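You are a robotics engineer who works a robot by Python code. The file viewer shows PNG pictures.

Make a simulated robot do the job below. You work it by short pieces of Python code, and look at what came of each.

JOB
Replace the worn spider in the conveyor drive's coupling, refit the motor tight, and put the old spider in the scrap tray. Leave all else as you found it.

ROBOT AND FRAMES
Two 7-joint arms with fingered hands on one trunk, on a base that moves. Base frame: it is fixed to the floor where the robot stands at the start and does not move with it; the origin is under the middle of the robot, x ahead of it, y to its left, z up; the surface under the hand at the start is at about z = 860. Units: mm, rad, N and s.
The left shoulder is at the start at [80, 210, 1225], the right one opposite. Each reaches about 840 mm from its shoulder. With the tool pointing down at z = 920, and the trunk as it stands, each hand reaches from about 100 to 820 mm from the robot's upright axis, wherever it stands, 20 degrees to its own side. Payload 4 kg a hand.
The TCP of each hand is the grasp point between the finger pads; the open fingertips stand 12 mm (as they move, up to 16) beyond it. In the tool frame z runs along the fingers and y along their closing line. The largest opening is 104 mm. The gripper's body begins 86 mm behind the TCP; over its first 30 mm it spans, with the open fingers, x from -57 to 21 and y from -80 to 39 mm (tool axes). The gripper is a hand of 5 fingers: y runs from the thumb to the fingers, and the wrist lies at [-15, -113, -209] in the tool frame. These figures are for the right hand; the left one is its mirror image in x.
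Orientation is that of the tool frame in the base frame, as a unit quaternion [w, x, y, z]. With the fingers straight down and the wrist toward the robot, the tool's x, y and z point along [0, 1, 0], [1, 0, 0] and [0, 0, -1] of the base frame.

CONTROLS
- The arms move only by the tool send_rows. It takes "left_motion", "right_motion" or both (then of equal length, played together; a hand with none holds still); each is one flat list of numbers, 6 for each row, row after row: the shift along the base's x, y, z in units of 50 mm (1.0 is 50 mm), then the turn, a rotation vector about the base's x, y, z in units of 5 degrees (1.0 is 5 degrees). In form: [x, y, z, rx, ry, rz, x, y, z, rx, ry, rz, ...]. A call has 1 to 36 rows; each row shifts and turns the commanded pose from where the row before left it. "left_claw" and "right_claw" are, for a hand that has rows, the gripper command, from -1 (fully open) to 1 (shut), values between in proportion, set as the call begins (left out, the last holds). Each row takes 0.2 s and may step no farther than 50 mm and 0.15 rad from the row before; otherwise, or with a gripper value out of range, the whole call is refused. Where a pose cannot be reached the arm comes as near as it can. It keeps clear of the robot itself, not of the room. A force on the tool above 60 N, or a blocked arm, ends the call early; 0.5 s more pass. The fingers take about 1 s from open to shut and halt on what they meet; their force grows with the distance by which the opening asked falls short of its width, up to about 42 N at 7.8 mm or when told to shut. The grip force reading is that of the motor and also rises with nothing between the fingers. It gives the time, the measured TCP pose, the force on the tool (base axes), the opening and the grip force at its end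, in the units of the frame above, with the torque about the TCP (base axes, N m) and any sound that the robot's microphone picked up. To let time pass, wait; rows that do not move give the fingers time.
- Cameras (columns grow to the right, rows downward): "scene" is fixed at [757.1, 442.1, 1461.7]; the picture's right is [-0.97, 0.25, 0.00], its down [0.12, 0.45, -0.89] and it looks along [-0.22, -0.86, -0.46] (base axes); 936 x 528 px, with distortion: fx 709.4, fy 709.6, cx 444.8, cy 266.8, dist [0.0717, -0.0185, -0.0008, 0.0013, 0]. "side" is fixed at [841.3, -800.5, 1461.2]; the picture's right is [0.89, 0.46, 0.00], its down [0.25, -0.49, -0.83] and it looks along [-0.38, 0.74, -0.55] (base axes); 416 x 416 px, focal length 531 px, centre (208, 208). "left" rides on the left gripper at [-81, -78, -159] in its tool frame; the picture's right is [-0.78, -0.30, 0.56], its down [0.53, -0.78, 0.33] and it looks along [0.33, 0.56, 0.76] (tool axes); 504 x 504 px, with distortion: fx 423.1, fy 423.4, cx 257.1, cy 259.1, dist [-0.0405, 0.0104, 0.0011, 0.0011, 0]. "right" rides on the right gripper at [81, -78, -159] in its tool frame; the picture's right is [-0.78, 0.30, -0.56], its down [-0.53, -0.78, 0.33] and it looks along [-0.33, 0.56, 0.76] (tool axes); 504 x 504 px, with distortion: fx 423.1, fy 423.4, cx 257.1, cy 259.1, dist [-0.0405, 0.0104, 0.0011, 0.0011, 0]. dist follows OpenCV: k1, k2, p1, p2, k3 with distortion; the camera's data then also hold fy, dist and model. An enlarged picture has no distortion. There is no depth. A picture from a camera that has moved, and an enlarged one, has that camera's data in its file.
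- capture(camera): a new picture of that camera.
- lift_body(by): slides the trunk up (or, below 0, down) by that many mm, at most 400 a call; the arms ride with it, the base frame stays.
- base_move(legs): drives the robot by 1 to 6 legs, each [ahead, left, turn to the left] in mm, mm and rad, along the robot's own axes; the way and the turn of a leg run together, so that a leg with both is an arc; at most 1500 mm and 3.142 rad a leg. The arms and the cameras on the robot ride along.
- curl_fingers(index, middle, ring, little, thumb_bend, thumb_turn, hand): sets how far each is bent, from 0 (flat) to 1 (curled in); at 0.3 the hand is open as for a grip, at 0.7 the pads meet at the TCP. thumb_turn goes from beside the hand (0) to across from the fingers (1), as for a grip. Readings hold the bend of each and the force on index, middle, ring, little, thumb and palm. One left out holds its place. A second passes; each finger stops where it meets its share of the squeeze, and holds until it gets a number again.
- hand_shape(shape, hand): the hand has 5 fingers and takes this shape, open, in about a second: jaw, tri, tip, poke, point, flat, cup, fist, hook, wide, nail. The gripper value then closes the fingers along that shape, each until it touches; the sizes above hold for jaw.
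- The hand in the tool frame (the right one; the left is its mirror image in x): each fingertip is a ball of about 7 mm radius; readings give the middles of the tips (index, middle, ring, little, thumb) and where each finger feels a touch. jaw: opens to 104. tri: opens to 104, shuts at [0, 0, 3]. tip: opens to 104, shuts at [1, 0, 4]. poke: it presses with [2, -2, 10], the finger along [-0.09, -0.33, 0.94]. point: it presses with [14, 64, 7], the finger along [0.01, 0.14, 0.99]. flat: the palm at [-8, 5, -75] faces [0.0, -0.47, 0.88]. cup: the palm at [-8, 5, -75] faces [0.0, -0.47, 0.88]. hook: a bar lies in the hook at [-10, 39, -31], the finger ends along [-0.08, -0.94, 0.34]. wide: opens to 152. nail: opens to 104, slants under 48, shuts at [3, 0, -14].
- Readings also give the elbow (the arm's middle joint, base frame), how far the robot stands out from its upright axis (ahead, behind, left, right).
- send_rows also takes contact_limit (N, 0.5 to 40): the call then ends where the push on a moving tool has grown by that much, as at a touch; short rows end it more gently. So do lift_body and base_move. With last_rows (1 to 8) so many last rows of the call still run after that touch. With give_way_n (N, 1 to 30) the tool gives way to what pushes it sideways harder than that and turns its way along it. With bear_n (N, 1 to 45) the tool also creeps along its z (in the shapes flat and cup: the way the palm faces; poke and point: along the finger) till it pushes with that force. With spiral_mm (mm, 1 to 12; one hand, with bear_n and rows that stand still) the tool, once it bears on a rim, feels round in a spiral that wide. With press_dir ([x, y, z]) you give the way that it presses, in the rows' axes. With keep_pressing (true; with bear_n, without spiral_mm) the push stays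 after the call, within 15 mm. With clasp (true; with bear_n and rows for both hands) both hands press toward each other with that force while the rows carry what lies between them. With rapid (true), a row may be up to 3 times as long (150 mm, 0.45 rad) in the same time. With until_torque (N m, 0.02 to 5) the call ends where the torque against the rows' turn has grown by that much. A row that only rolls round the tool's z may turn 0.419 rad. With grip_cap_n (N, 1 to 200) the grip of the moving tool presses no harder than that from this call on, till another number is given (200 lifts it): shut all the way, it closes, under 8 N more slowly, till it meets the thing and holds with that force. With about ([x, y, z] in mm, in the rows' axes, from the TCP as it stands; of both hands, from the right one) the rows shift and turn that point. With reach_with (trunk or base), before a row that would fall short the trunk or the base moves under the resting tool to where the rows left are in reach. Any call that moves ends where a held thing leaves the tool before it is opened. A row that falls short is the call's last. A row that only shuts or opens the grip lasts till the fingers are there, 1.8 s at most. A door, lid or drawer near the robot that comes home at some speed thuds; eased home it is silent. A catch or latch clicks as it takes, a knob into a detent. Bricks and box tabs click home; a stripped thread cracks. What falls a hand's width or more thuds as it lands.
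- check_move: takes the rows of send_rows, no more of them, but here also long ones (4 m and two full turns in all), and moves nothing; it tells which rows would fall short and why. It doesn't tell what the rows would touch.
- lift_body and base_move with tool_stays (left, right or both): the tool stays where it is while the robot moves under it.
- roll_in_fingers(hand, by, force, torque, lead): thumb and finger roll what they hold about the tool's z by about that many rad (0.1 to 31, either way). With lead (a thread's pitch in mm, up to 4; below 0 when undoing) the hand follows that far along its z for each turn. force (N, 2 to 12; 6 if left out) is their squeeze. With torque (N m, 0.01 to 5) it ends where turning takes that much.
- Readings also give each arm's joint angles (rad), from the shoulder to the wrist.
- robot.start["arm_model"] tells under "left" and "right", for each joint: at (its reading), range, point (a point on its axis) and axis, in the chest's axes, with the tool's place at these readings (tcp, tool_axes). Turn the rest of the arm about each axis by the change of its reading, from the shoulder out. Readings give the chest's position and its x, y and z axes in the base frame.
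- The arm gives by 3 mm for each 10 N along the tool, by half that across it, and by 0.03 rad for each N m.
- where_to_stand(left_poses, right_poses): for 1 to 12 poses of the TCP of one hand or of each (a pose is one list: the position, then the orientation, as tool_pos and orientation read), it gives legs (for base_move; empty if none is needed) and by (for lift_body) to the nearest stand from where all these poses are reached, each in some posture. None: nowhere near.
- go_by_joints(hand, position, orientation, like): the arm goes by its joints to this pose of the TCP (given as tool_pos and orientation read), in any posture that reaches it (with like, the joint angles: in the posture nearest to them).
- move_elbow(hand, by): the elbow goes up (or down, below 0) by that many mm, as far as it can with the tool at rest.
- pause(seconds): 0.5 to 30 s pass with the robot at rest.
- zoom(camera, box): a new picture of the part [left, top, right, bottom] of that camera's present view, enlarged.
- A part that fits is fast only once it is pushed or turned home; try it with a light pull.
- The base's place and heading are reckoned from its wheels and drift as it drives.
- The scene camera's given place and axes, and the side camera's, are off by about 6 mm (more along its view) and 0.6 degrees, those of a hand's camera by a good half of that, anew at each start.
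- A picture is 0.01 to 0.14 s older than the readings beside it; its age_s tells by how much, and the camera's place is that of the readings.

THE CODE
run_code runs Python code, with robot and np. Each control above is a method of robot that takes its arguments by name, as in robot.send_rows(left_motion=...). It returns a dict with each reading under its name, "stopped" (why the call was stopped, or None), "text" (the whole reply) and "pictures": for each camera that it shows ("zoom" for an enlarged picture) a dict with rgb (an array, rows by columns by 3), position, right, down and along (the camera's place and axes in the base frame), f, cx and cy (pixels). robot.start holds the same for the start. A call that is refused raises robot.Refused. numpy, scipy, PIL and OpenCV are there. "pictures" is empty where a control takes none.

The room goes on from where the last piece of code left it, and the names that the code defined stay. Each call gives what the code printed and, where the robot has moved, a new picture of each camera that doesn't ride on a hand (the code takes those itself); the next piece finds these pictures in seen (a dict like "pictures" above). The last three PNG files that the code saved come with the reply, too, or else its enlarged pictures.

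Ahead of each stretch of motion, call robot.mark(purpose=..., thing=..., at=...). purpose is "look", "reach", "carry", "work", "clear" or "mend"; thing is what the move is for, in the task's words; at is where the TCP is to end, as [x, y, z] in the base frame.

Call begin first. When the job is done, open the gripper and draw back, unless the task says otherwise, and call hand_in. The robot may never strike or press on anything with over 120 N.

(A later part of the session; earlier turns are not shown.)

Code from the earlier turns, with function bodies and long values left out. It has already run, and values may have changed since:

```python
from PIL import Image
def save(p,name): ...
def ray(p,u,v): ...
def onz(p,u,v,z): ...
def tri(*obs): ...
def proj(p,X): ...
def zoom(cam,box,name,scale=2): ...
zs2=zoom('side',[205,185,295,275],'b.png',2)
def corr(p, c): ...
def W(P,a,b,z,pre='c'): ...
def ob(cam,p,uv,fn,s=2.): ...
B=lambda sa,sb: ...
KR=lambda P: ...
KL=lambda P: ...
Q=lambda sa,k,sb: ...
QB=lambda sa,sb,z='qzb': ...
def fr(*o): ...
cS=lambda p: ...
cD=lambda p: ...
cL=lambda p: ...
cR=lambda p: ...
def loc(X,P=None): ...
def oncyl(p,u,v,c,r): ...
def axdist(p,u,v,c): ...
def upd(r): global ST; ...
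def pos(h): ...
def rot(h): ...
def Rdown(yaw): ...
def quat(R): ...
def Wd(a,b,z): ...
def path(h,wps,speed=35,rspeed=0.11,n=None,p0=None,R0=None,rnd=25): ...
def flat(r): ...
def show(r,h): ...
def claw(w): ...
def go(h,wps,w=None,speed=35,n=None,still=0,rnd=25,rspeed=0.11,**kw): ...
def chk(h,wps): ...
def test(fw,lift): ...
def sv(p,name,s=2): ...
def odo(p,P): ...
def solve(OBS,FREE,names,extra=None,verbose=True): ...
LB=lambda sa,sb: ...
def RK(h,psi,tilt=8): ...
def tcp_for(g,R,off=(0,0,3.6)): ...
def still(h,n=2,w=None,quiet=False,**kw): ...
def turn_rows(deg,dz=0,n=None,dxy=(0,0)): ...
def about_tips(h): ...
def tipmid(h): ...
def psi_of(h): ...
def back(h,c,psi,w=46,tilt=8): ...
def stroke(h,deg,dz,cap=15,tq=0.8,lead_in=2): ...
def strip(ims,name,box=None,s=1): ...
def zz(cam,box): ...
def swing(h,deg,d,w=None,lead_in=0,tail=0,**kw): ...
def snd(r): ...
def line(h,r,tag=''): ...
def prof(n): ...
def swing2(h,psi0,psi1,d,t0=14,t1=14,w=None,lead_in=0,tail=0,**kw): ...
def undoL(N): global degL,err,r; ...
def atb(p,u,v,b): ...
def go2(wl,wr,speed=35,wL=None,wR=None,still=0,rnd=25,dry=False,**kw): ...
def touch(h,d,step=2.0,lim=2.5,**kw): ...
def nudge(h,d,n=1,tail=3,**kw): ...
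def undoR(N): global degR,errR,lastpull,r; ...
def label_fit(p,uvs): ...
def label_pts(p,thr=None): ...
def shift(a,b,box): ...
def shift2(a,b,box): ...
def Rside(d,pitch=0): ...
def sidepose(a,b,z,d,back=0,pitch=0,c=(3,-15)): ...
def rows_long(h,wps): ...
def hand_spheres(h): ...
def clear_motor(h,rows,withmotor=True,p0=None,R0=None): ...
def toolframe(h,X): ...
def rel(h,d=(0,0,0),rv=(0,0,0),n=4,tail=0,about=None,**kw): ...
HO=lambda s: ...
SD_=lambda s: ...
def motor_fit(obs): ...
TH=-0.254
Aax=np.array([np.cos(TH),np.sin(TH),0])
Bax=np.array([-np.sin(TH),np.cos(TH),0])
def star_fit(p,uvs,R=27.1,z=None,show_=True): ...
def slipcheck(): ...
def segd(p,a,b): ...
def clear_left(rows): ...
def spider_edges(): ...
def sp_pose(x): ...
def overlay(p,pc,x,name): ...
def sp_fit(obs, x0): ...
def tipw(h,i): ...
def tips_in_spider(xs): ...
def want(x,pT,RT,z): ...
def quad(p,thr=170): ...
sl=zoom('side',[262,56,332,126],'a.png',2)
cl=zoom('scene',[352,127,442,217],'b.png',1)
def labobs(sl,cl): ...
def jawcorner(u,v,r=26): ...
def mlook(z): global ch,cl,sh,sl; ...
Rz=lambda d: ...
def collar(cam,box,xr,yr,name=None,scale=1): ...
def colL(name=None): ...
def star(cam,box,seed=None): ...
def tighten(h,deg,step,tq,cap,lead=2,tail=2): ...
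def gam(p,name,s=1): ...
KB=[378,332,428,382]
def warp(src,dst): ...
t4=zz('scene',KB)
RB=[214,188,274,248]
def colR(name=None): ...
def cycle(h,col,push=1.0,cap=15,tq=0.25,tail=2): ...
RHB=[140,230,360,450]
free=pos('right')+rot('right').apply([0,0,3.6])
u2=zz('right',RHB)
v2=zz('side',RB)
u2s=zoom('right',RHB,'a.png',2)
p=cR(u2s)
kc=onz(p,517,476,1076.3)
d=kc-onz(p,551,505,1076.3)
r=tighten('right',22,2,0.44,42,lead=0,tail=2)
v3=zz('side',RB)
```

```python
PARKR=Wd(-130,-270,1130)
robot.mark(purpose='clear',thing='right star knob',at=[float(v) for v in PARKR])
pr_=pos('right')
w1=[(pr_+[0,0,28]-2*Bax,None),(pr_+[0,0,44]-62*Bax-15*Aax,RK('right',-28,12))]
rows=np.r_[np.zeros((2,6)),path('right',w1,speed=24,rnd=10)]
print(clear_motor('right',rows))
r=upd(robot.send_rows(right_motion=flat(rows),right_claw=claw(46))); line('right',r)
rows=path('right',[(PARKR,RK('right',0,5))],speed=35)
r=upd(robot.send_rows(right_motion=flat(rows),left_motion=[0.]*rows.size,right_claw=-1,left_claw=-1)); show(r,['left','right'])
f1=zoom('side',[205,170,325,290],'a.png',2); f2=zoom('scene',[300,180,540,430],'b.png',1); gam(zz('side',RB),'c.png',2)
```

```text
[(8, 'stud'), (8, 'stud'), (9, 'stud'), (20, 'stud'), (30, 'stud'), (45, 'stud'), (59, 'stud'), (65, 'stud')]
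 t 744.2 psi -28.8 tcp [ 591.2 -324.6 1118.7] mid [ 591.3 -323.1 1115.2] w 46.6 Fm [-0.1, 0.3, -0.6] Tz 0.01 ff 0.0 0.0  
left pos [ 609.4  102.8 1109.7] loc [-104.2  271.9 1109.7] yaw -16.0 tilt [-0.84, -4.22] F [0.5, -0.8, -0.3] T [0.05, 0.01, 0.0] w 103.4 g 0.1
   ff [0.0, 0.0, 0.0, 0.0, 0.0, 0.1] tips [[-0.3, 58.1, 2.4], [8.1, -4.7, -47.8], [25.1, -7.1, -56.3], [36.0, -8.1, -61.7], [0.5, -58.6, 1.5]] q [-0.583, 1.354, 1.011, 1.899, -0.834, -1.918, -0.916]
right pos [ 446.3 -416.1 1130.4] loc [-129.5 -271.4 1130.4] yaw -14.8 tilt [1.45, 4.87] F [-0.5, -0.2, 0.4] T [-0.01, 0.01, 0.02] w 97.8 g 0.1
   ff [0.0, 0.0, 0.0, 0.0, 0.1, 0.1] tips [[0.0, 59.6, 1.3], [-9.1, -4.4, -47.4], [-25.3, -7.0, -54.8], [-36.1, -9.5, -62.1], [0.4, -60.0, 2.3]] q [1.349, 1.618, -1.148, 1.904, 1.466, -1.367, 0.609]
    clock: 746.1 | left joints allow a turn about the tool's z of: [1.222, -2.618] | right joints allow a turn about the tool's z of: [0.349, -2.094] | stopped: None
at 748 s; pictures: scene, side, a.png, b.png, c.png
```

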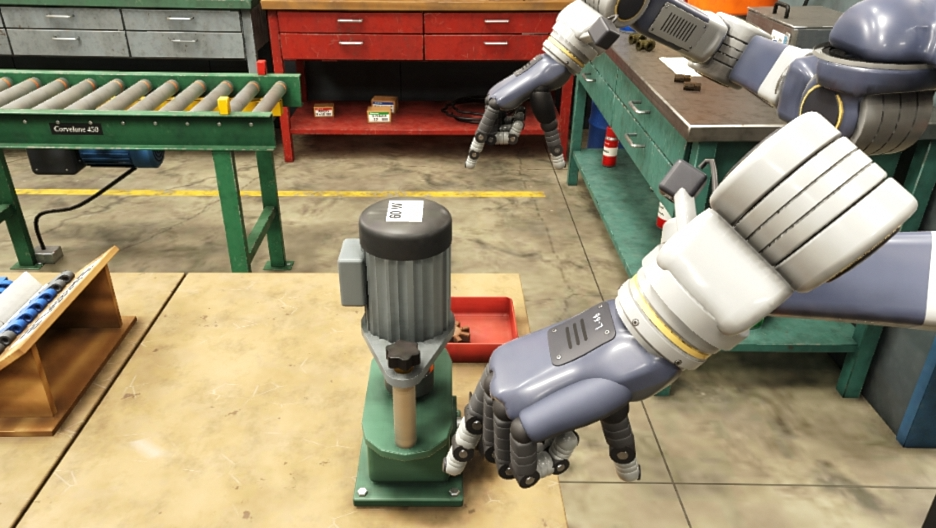

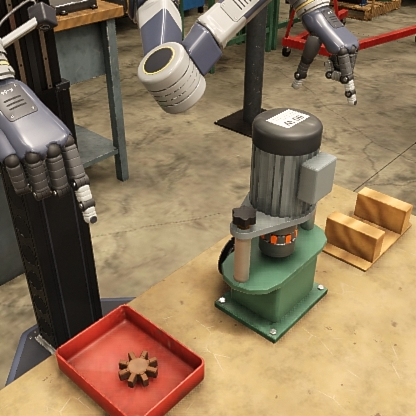

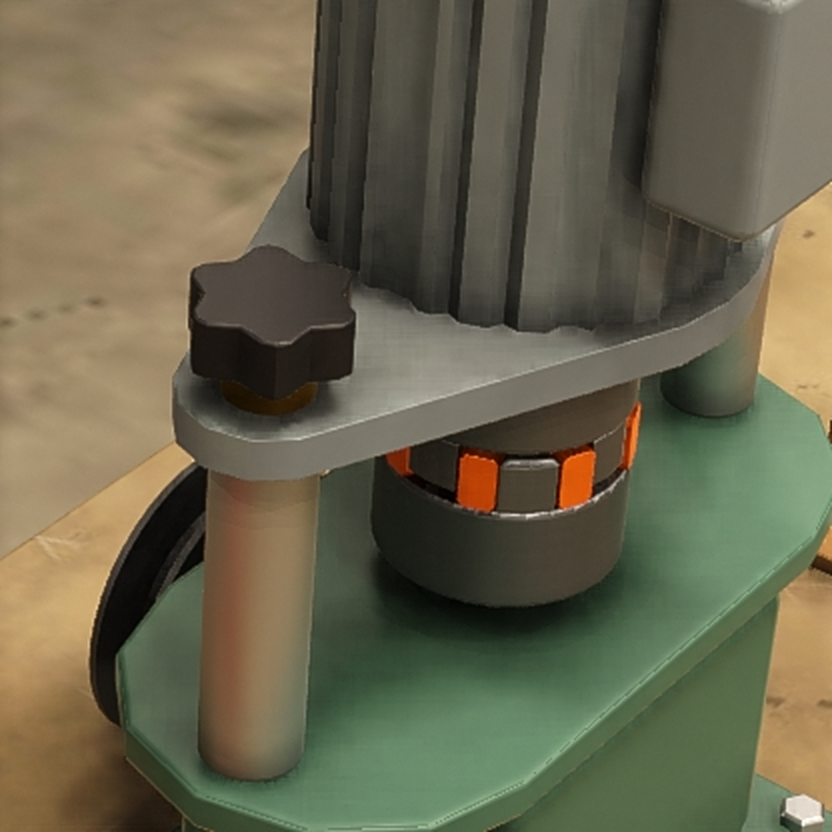

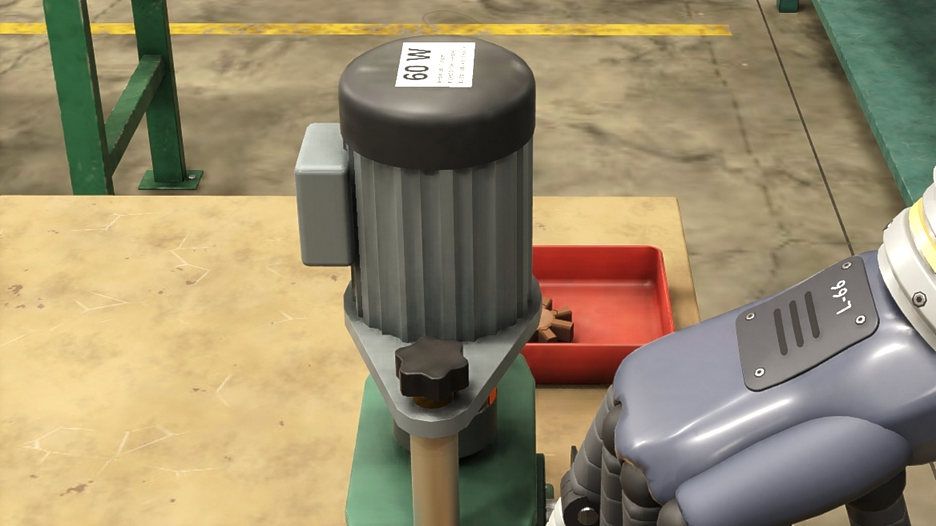

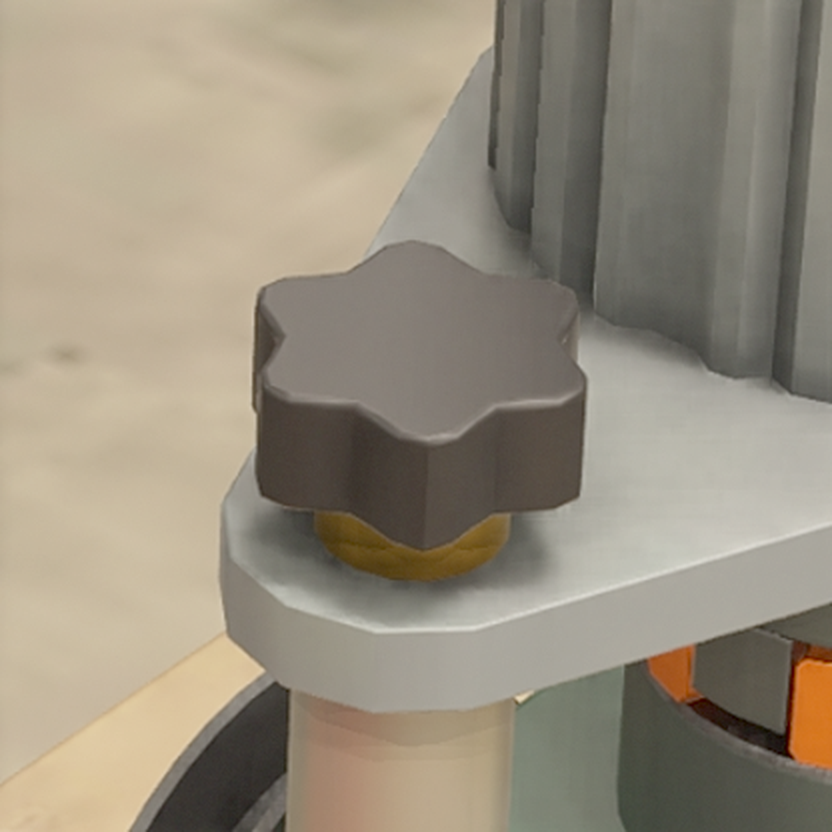

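```python
v4=zz('side',RB); o2=warp(zs2,v4)
G=lambda im:np.clip(255*(im/255.)**0.55,0,255).astype(np.uint8)
Image.fromarray(np.hstack([G(o2['rgb']),G(v4['rgb'])])).resize((1664,832),Image.LANCZOS).save('a.png')
sd=robot.capture(camera='side')['pictures']['side']['rgb']; sc=robot.capture(camera='scene')['pictures']['scene']['rgb']
Image.fromarray(np.hstack([robot.start['pictures']['side']['rgb'],sd])).resize((1664,832),Image.LANCZOS).save('b.png')
Image.fromarray(np.vstack([robot.start['pictures']['scene']['rgb'],sc])).save('c.png')
mlook(1054.2); x4=motor_fit(labobs(sl,cl))
Image.fromarray(np.hstack([G(o2['rgb']),G(v4['rgb'])])).resize((1664,832),Image.LANCZOS).save('d.png')
Image.fromarray(np.hstack([robot.start['pictures']['side']['rgb'],sd])).resize((1664,832),Image.LANCZOS).save('e.png')
Image.fromarray(np.vstack([robot.start['pictures']['scene']['rgb'],sc])).save('f.png')
```

```text
flange centre (a,b,z) [  -0.4   -0.4 1054.1] rot about a,b,z [-0.19, -0.01, -0.17] rms 0.52
at 757 s; pictures: d.png, e.png, f.png
```

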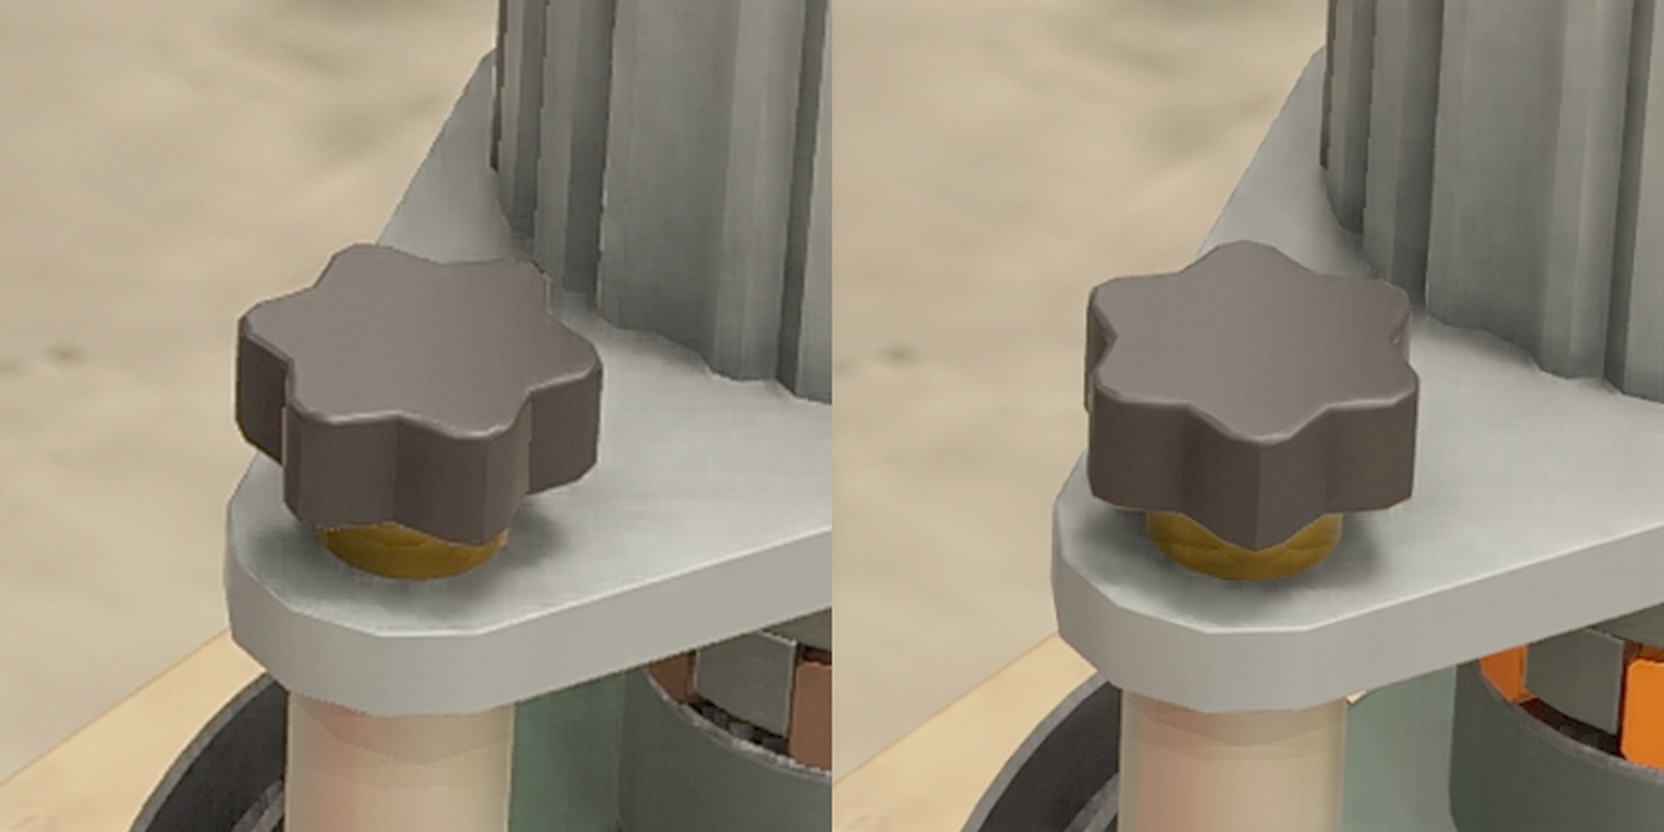

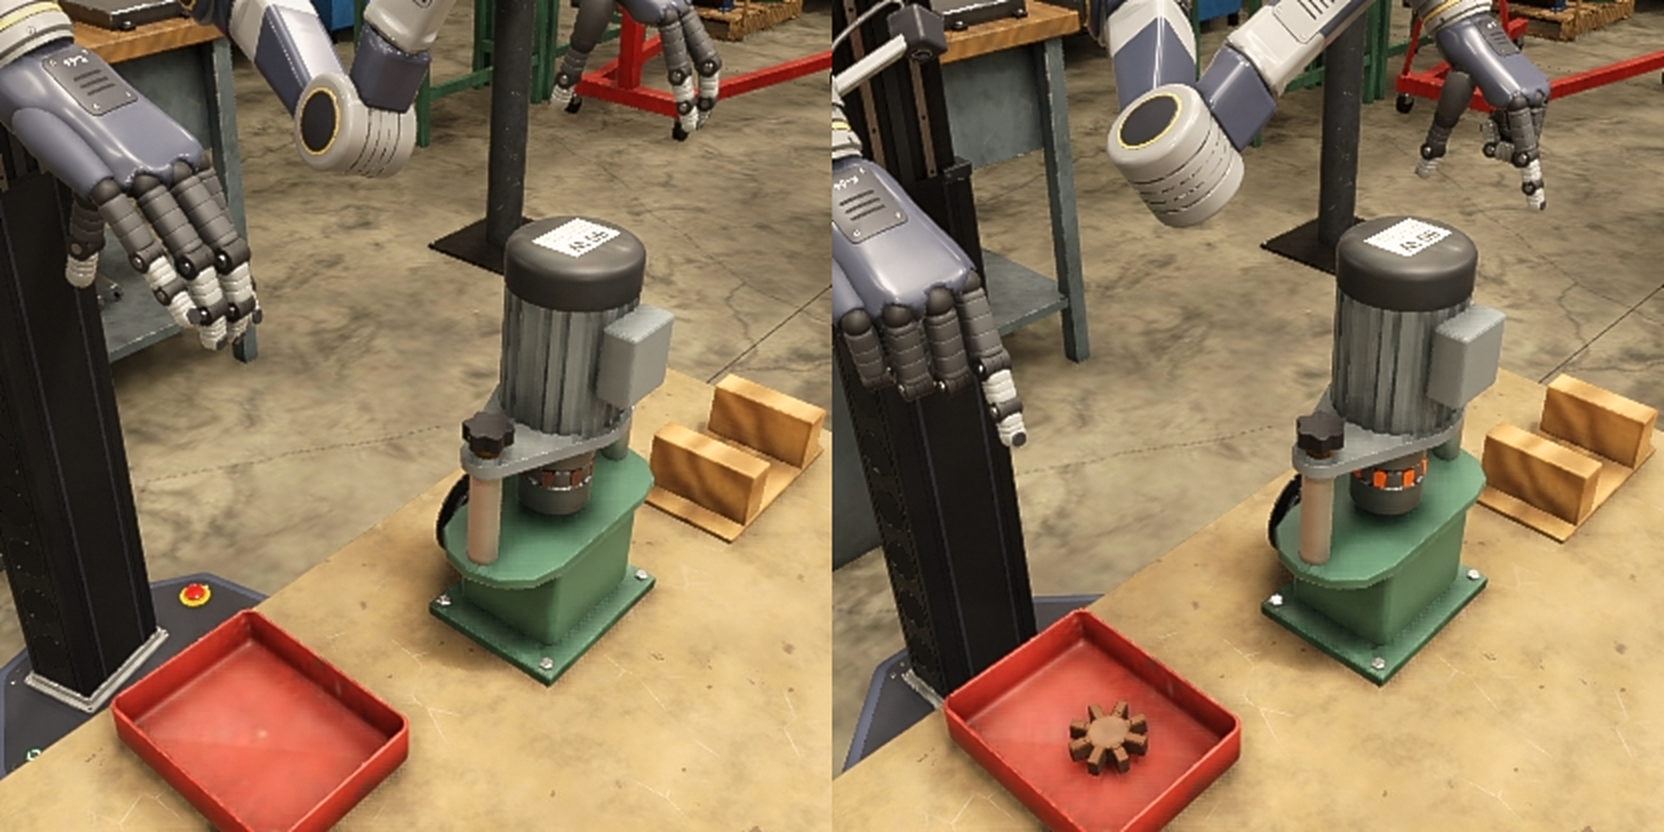

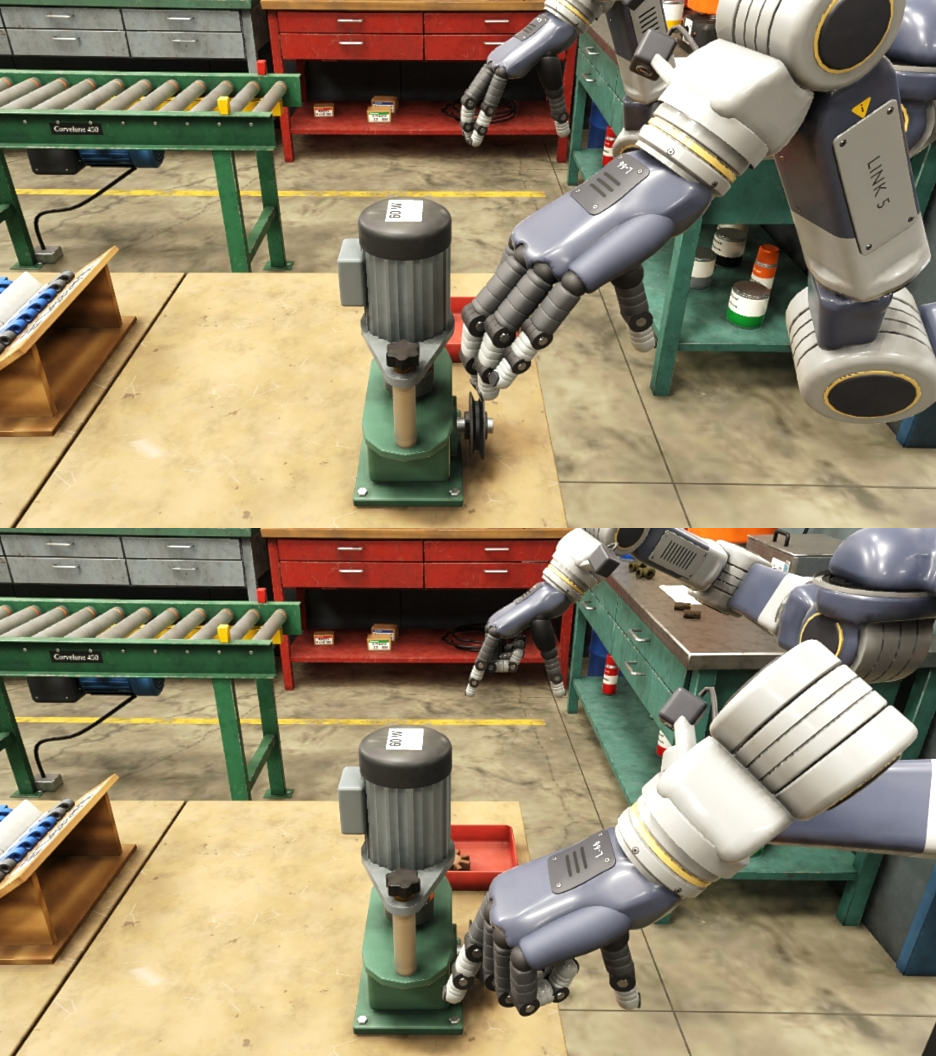

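```python
t5=zz('scene',KB)
Image.fromarray(np.vstack([G(t4['rgb']),G(t5['rgb'])])).save('a.png')
```

```text
at 759 s; pictures: a.png
```

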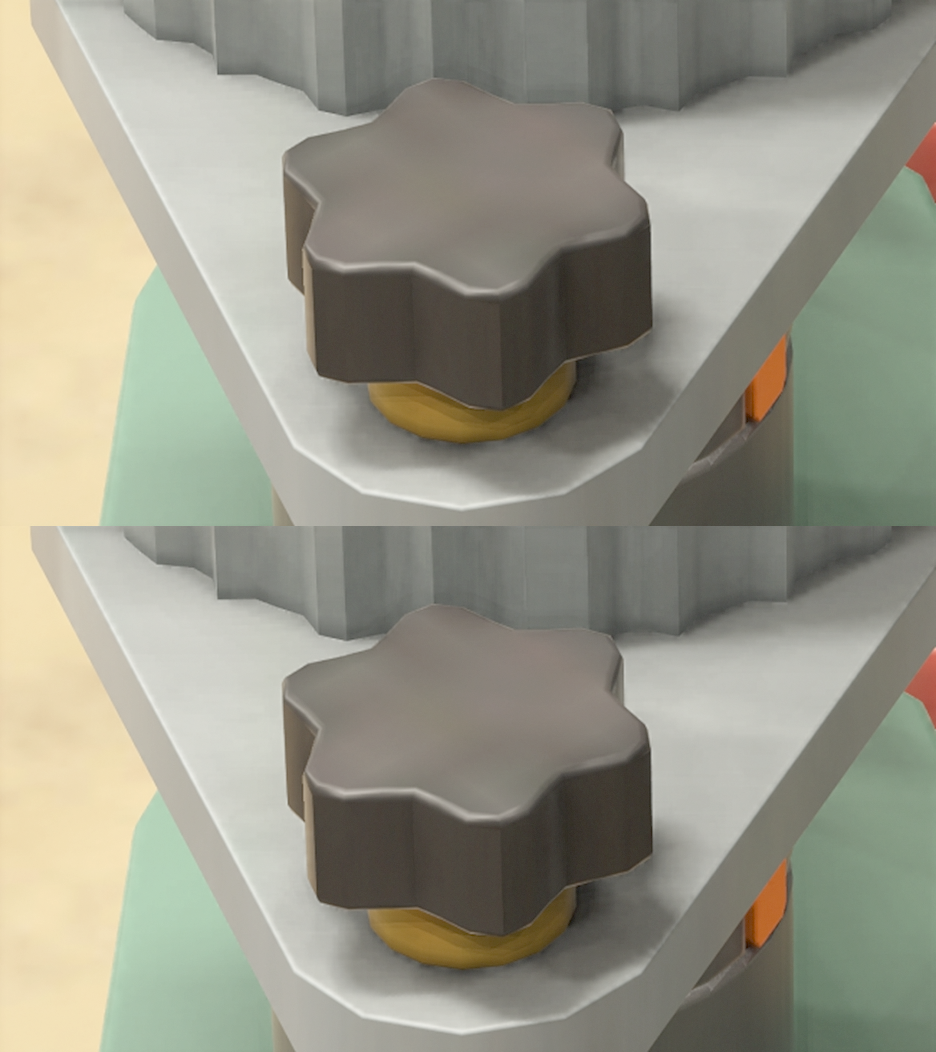

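Request:
hand_in()

```text
Handed in.
```

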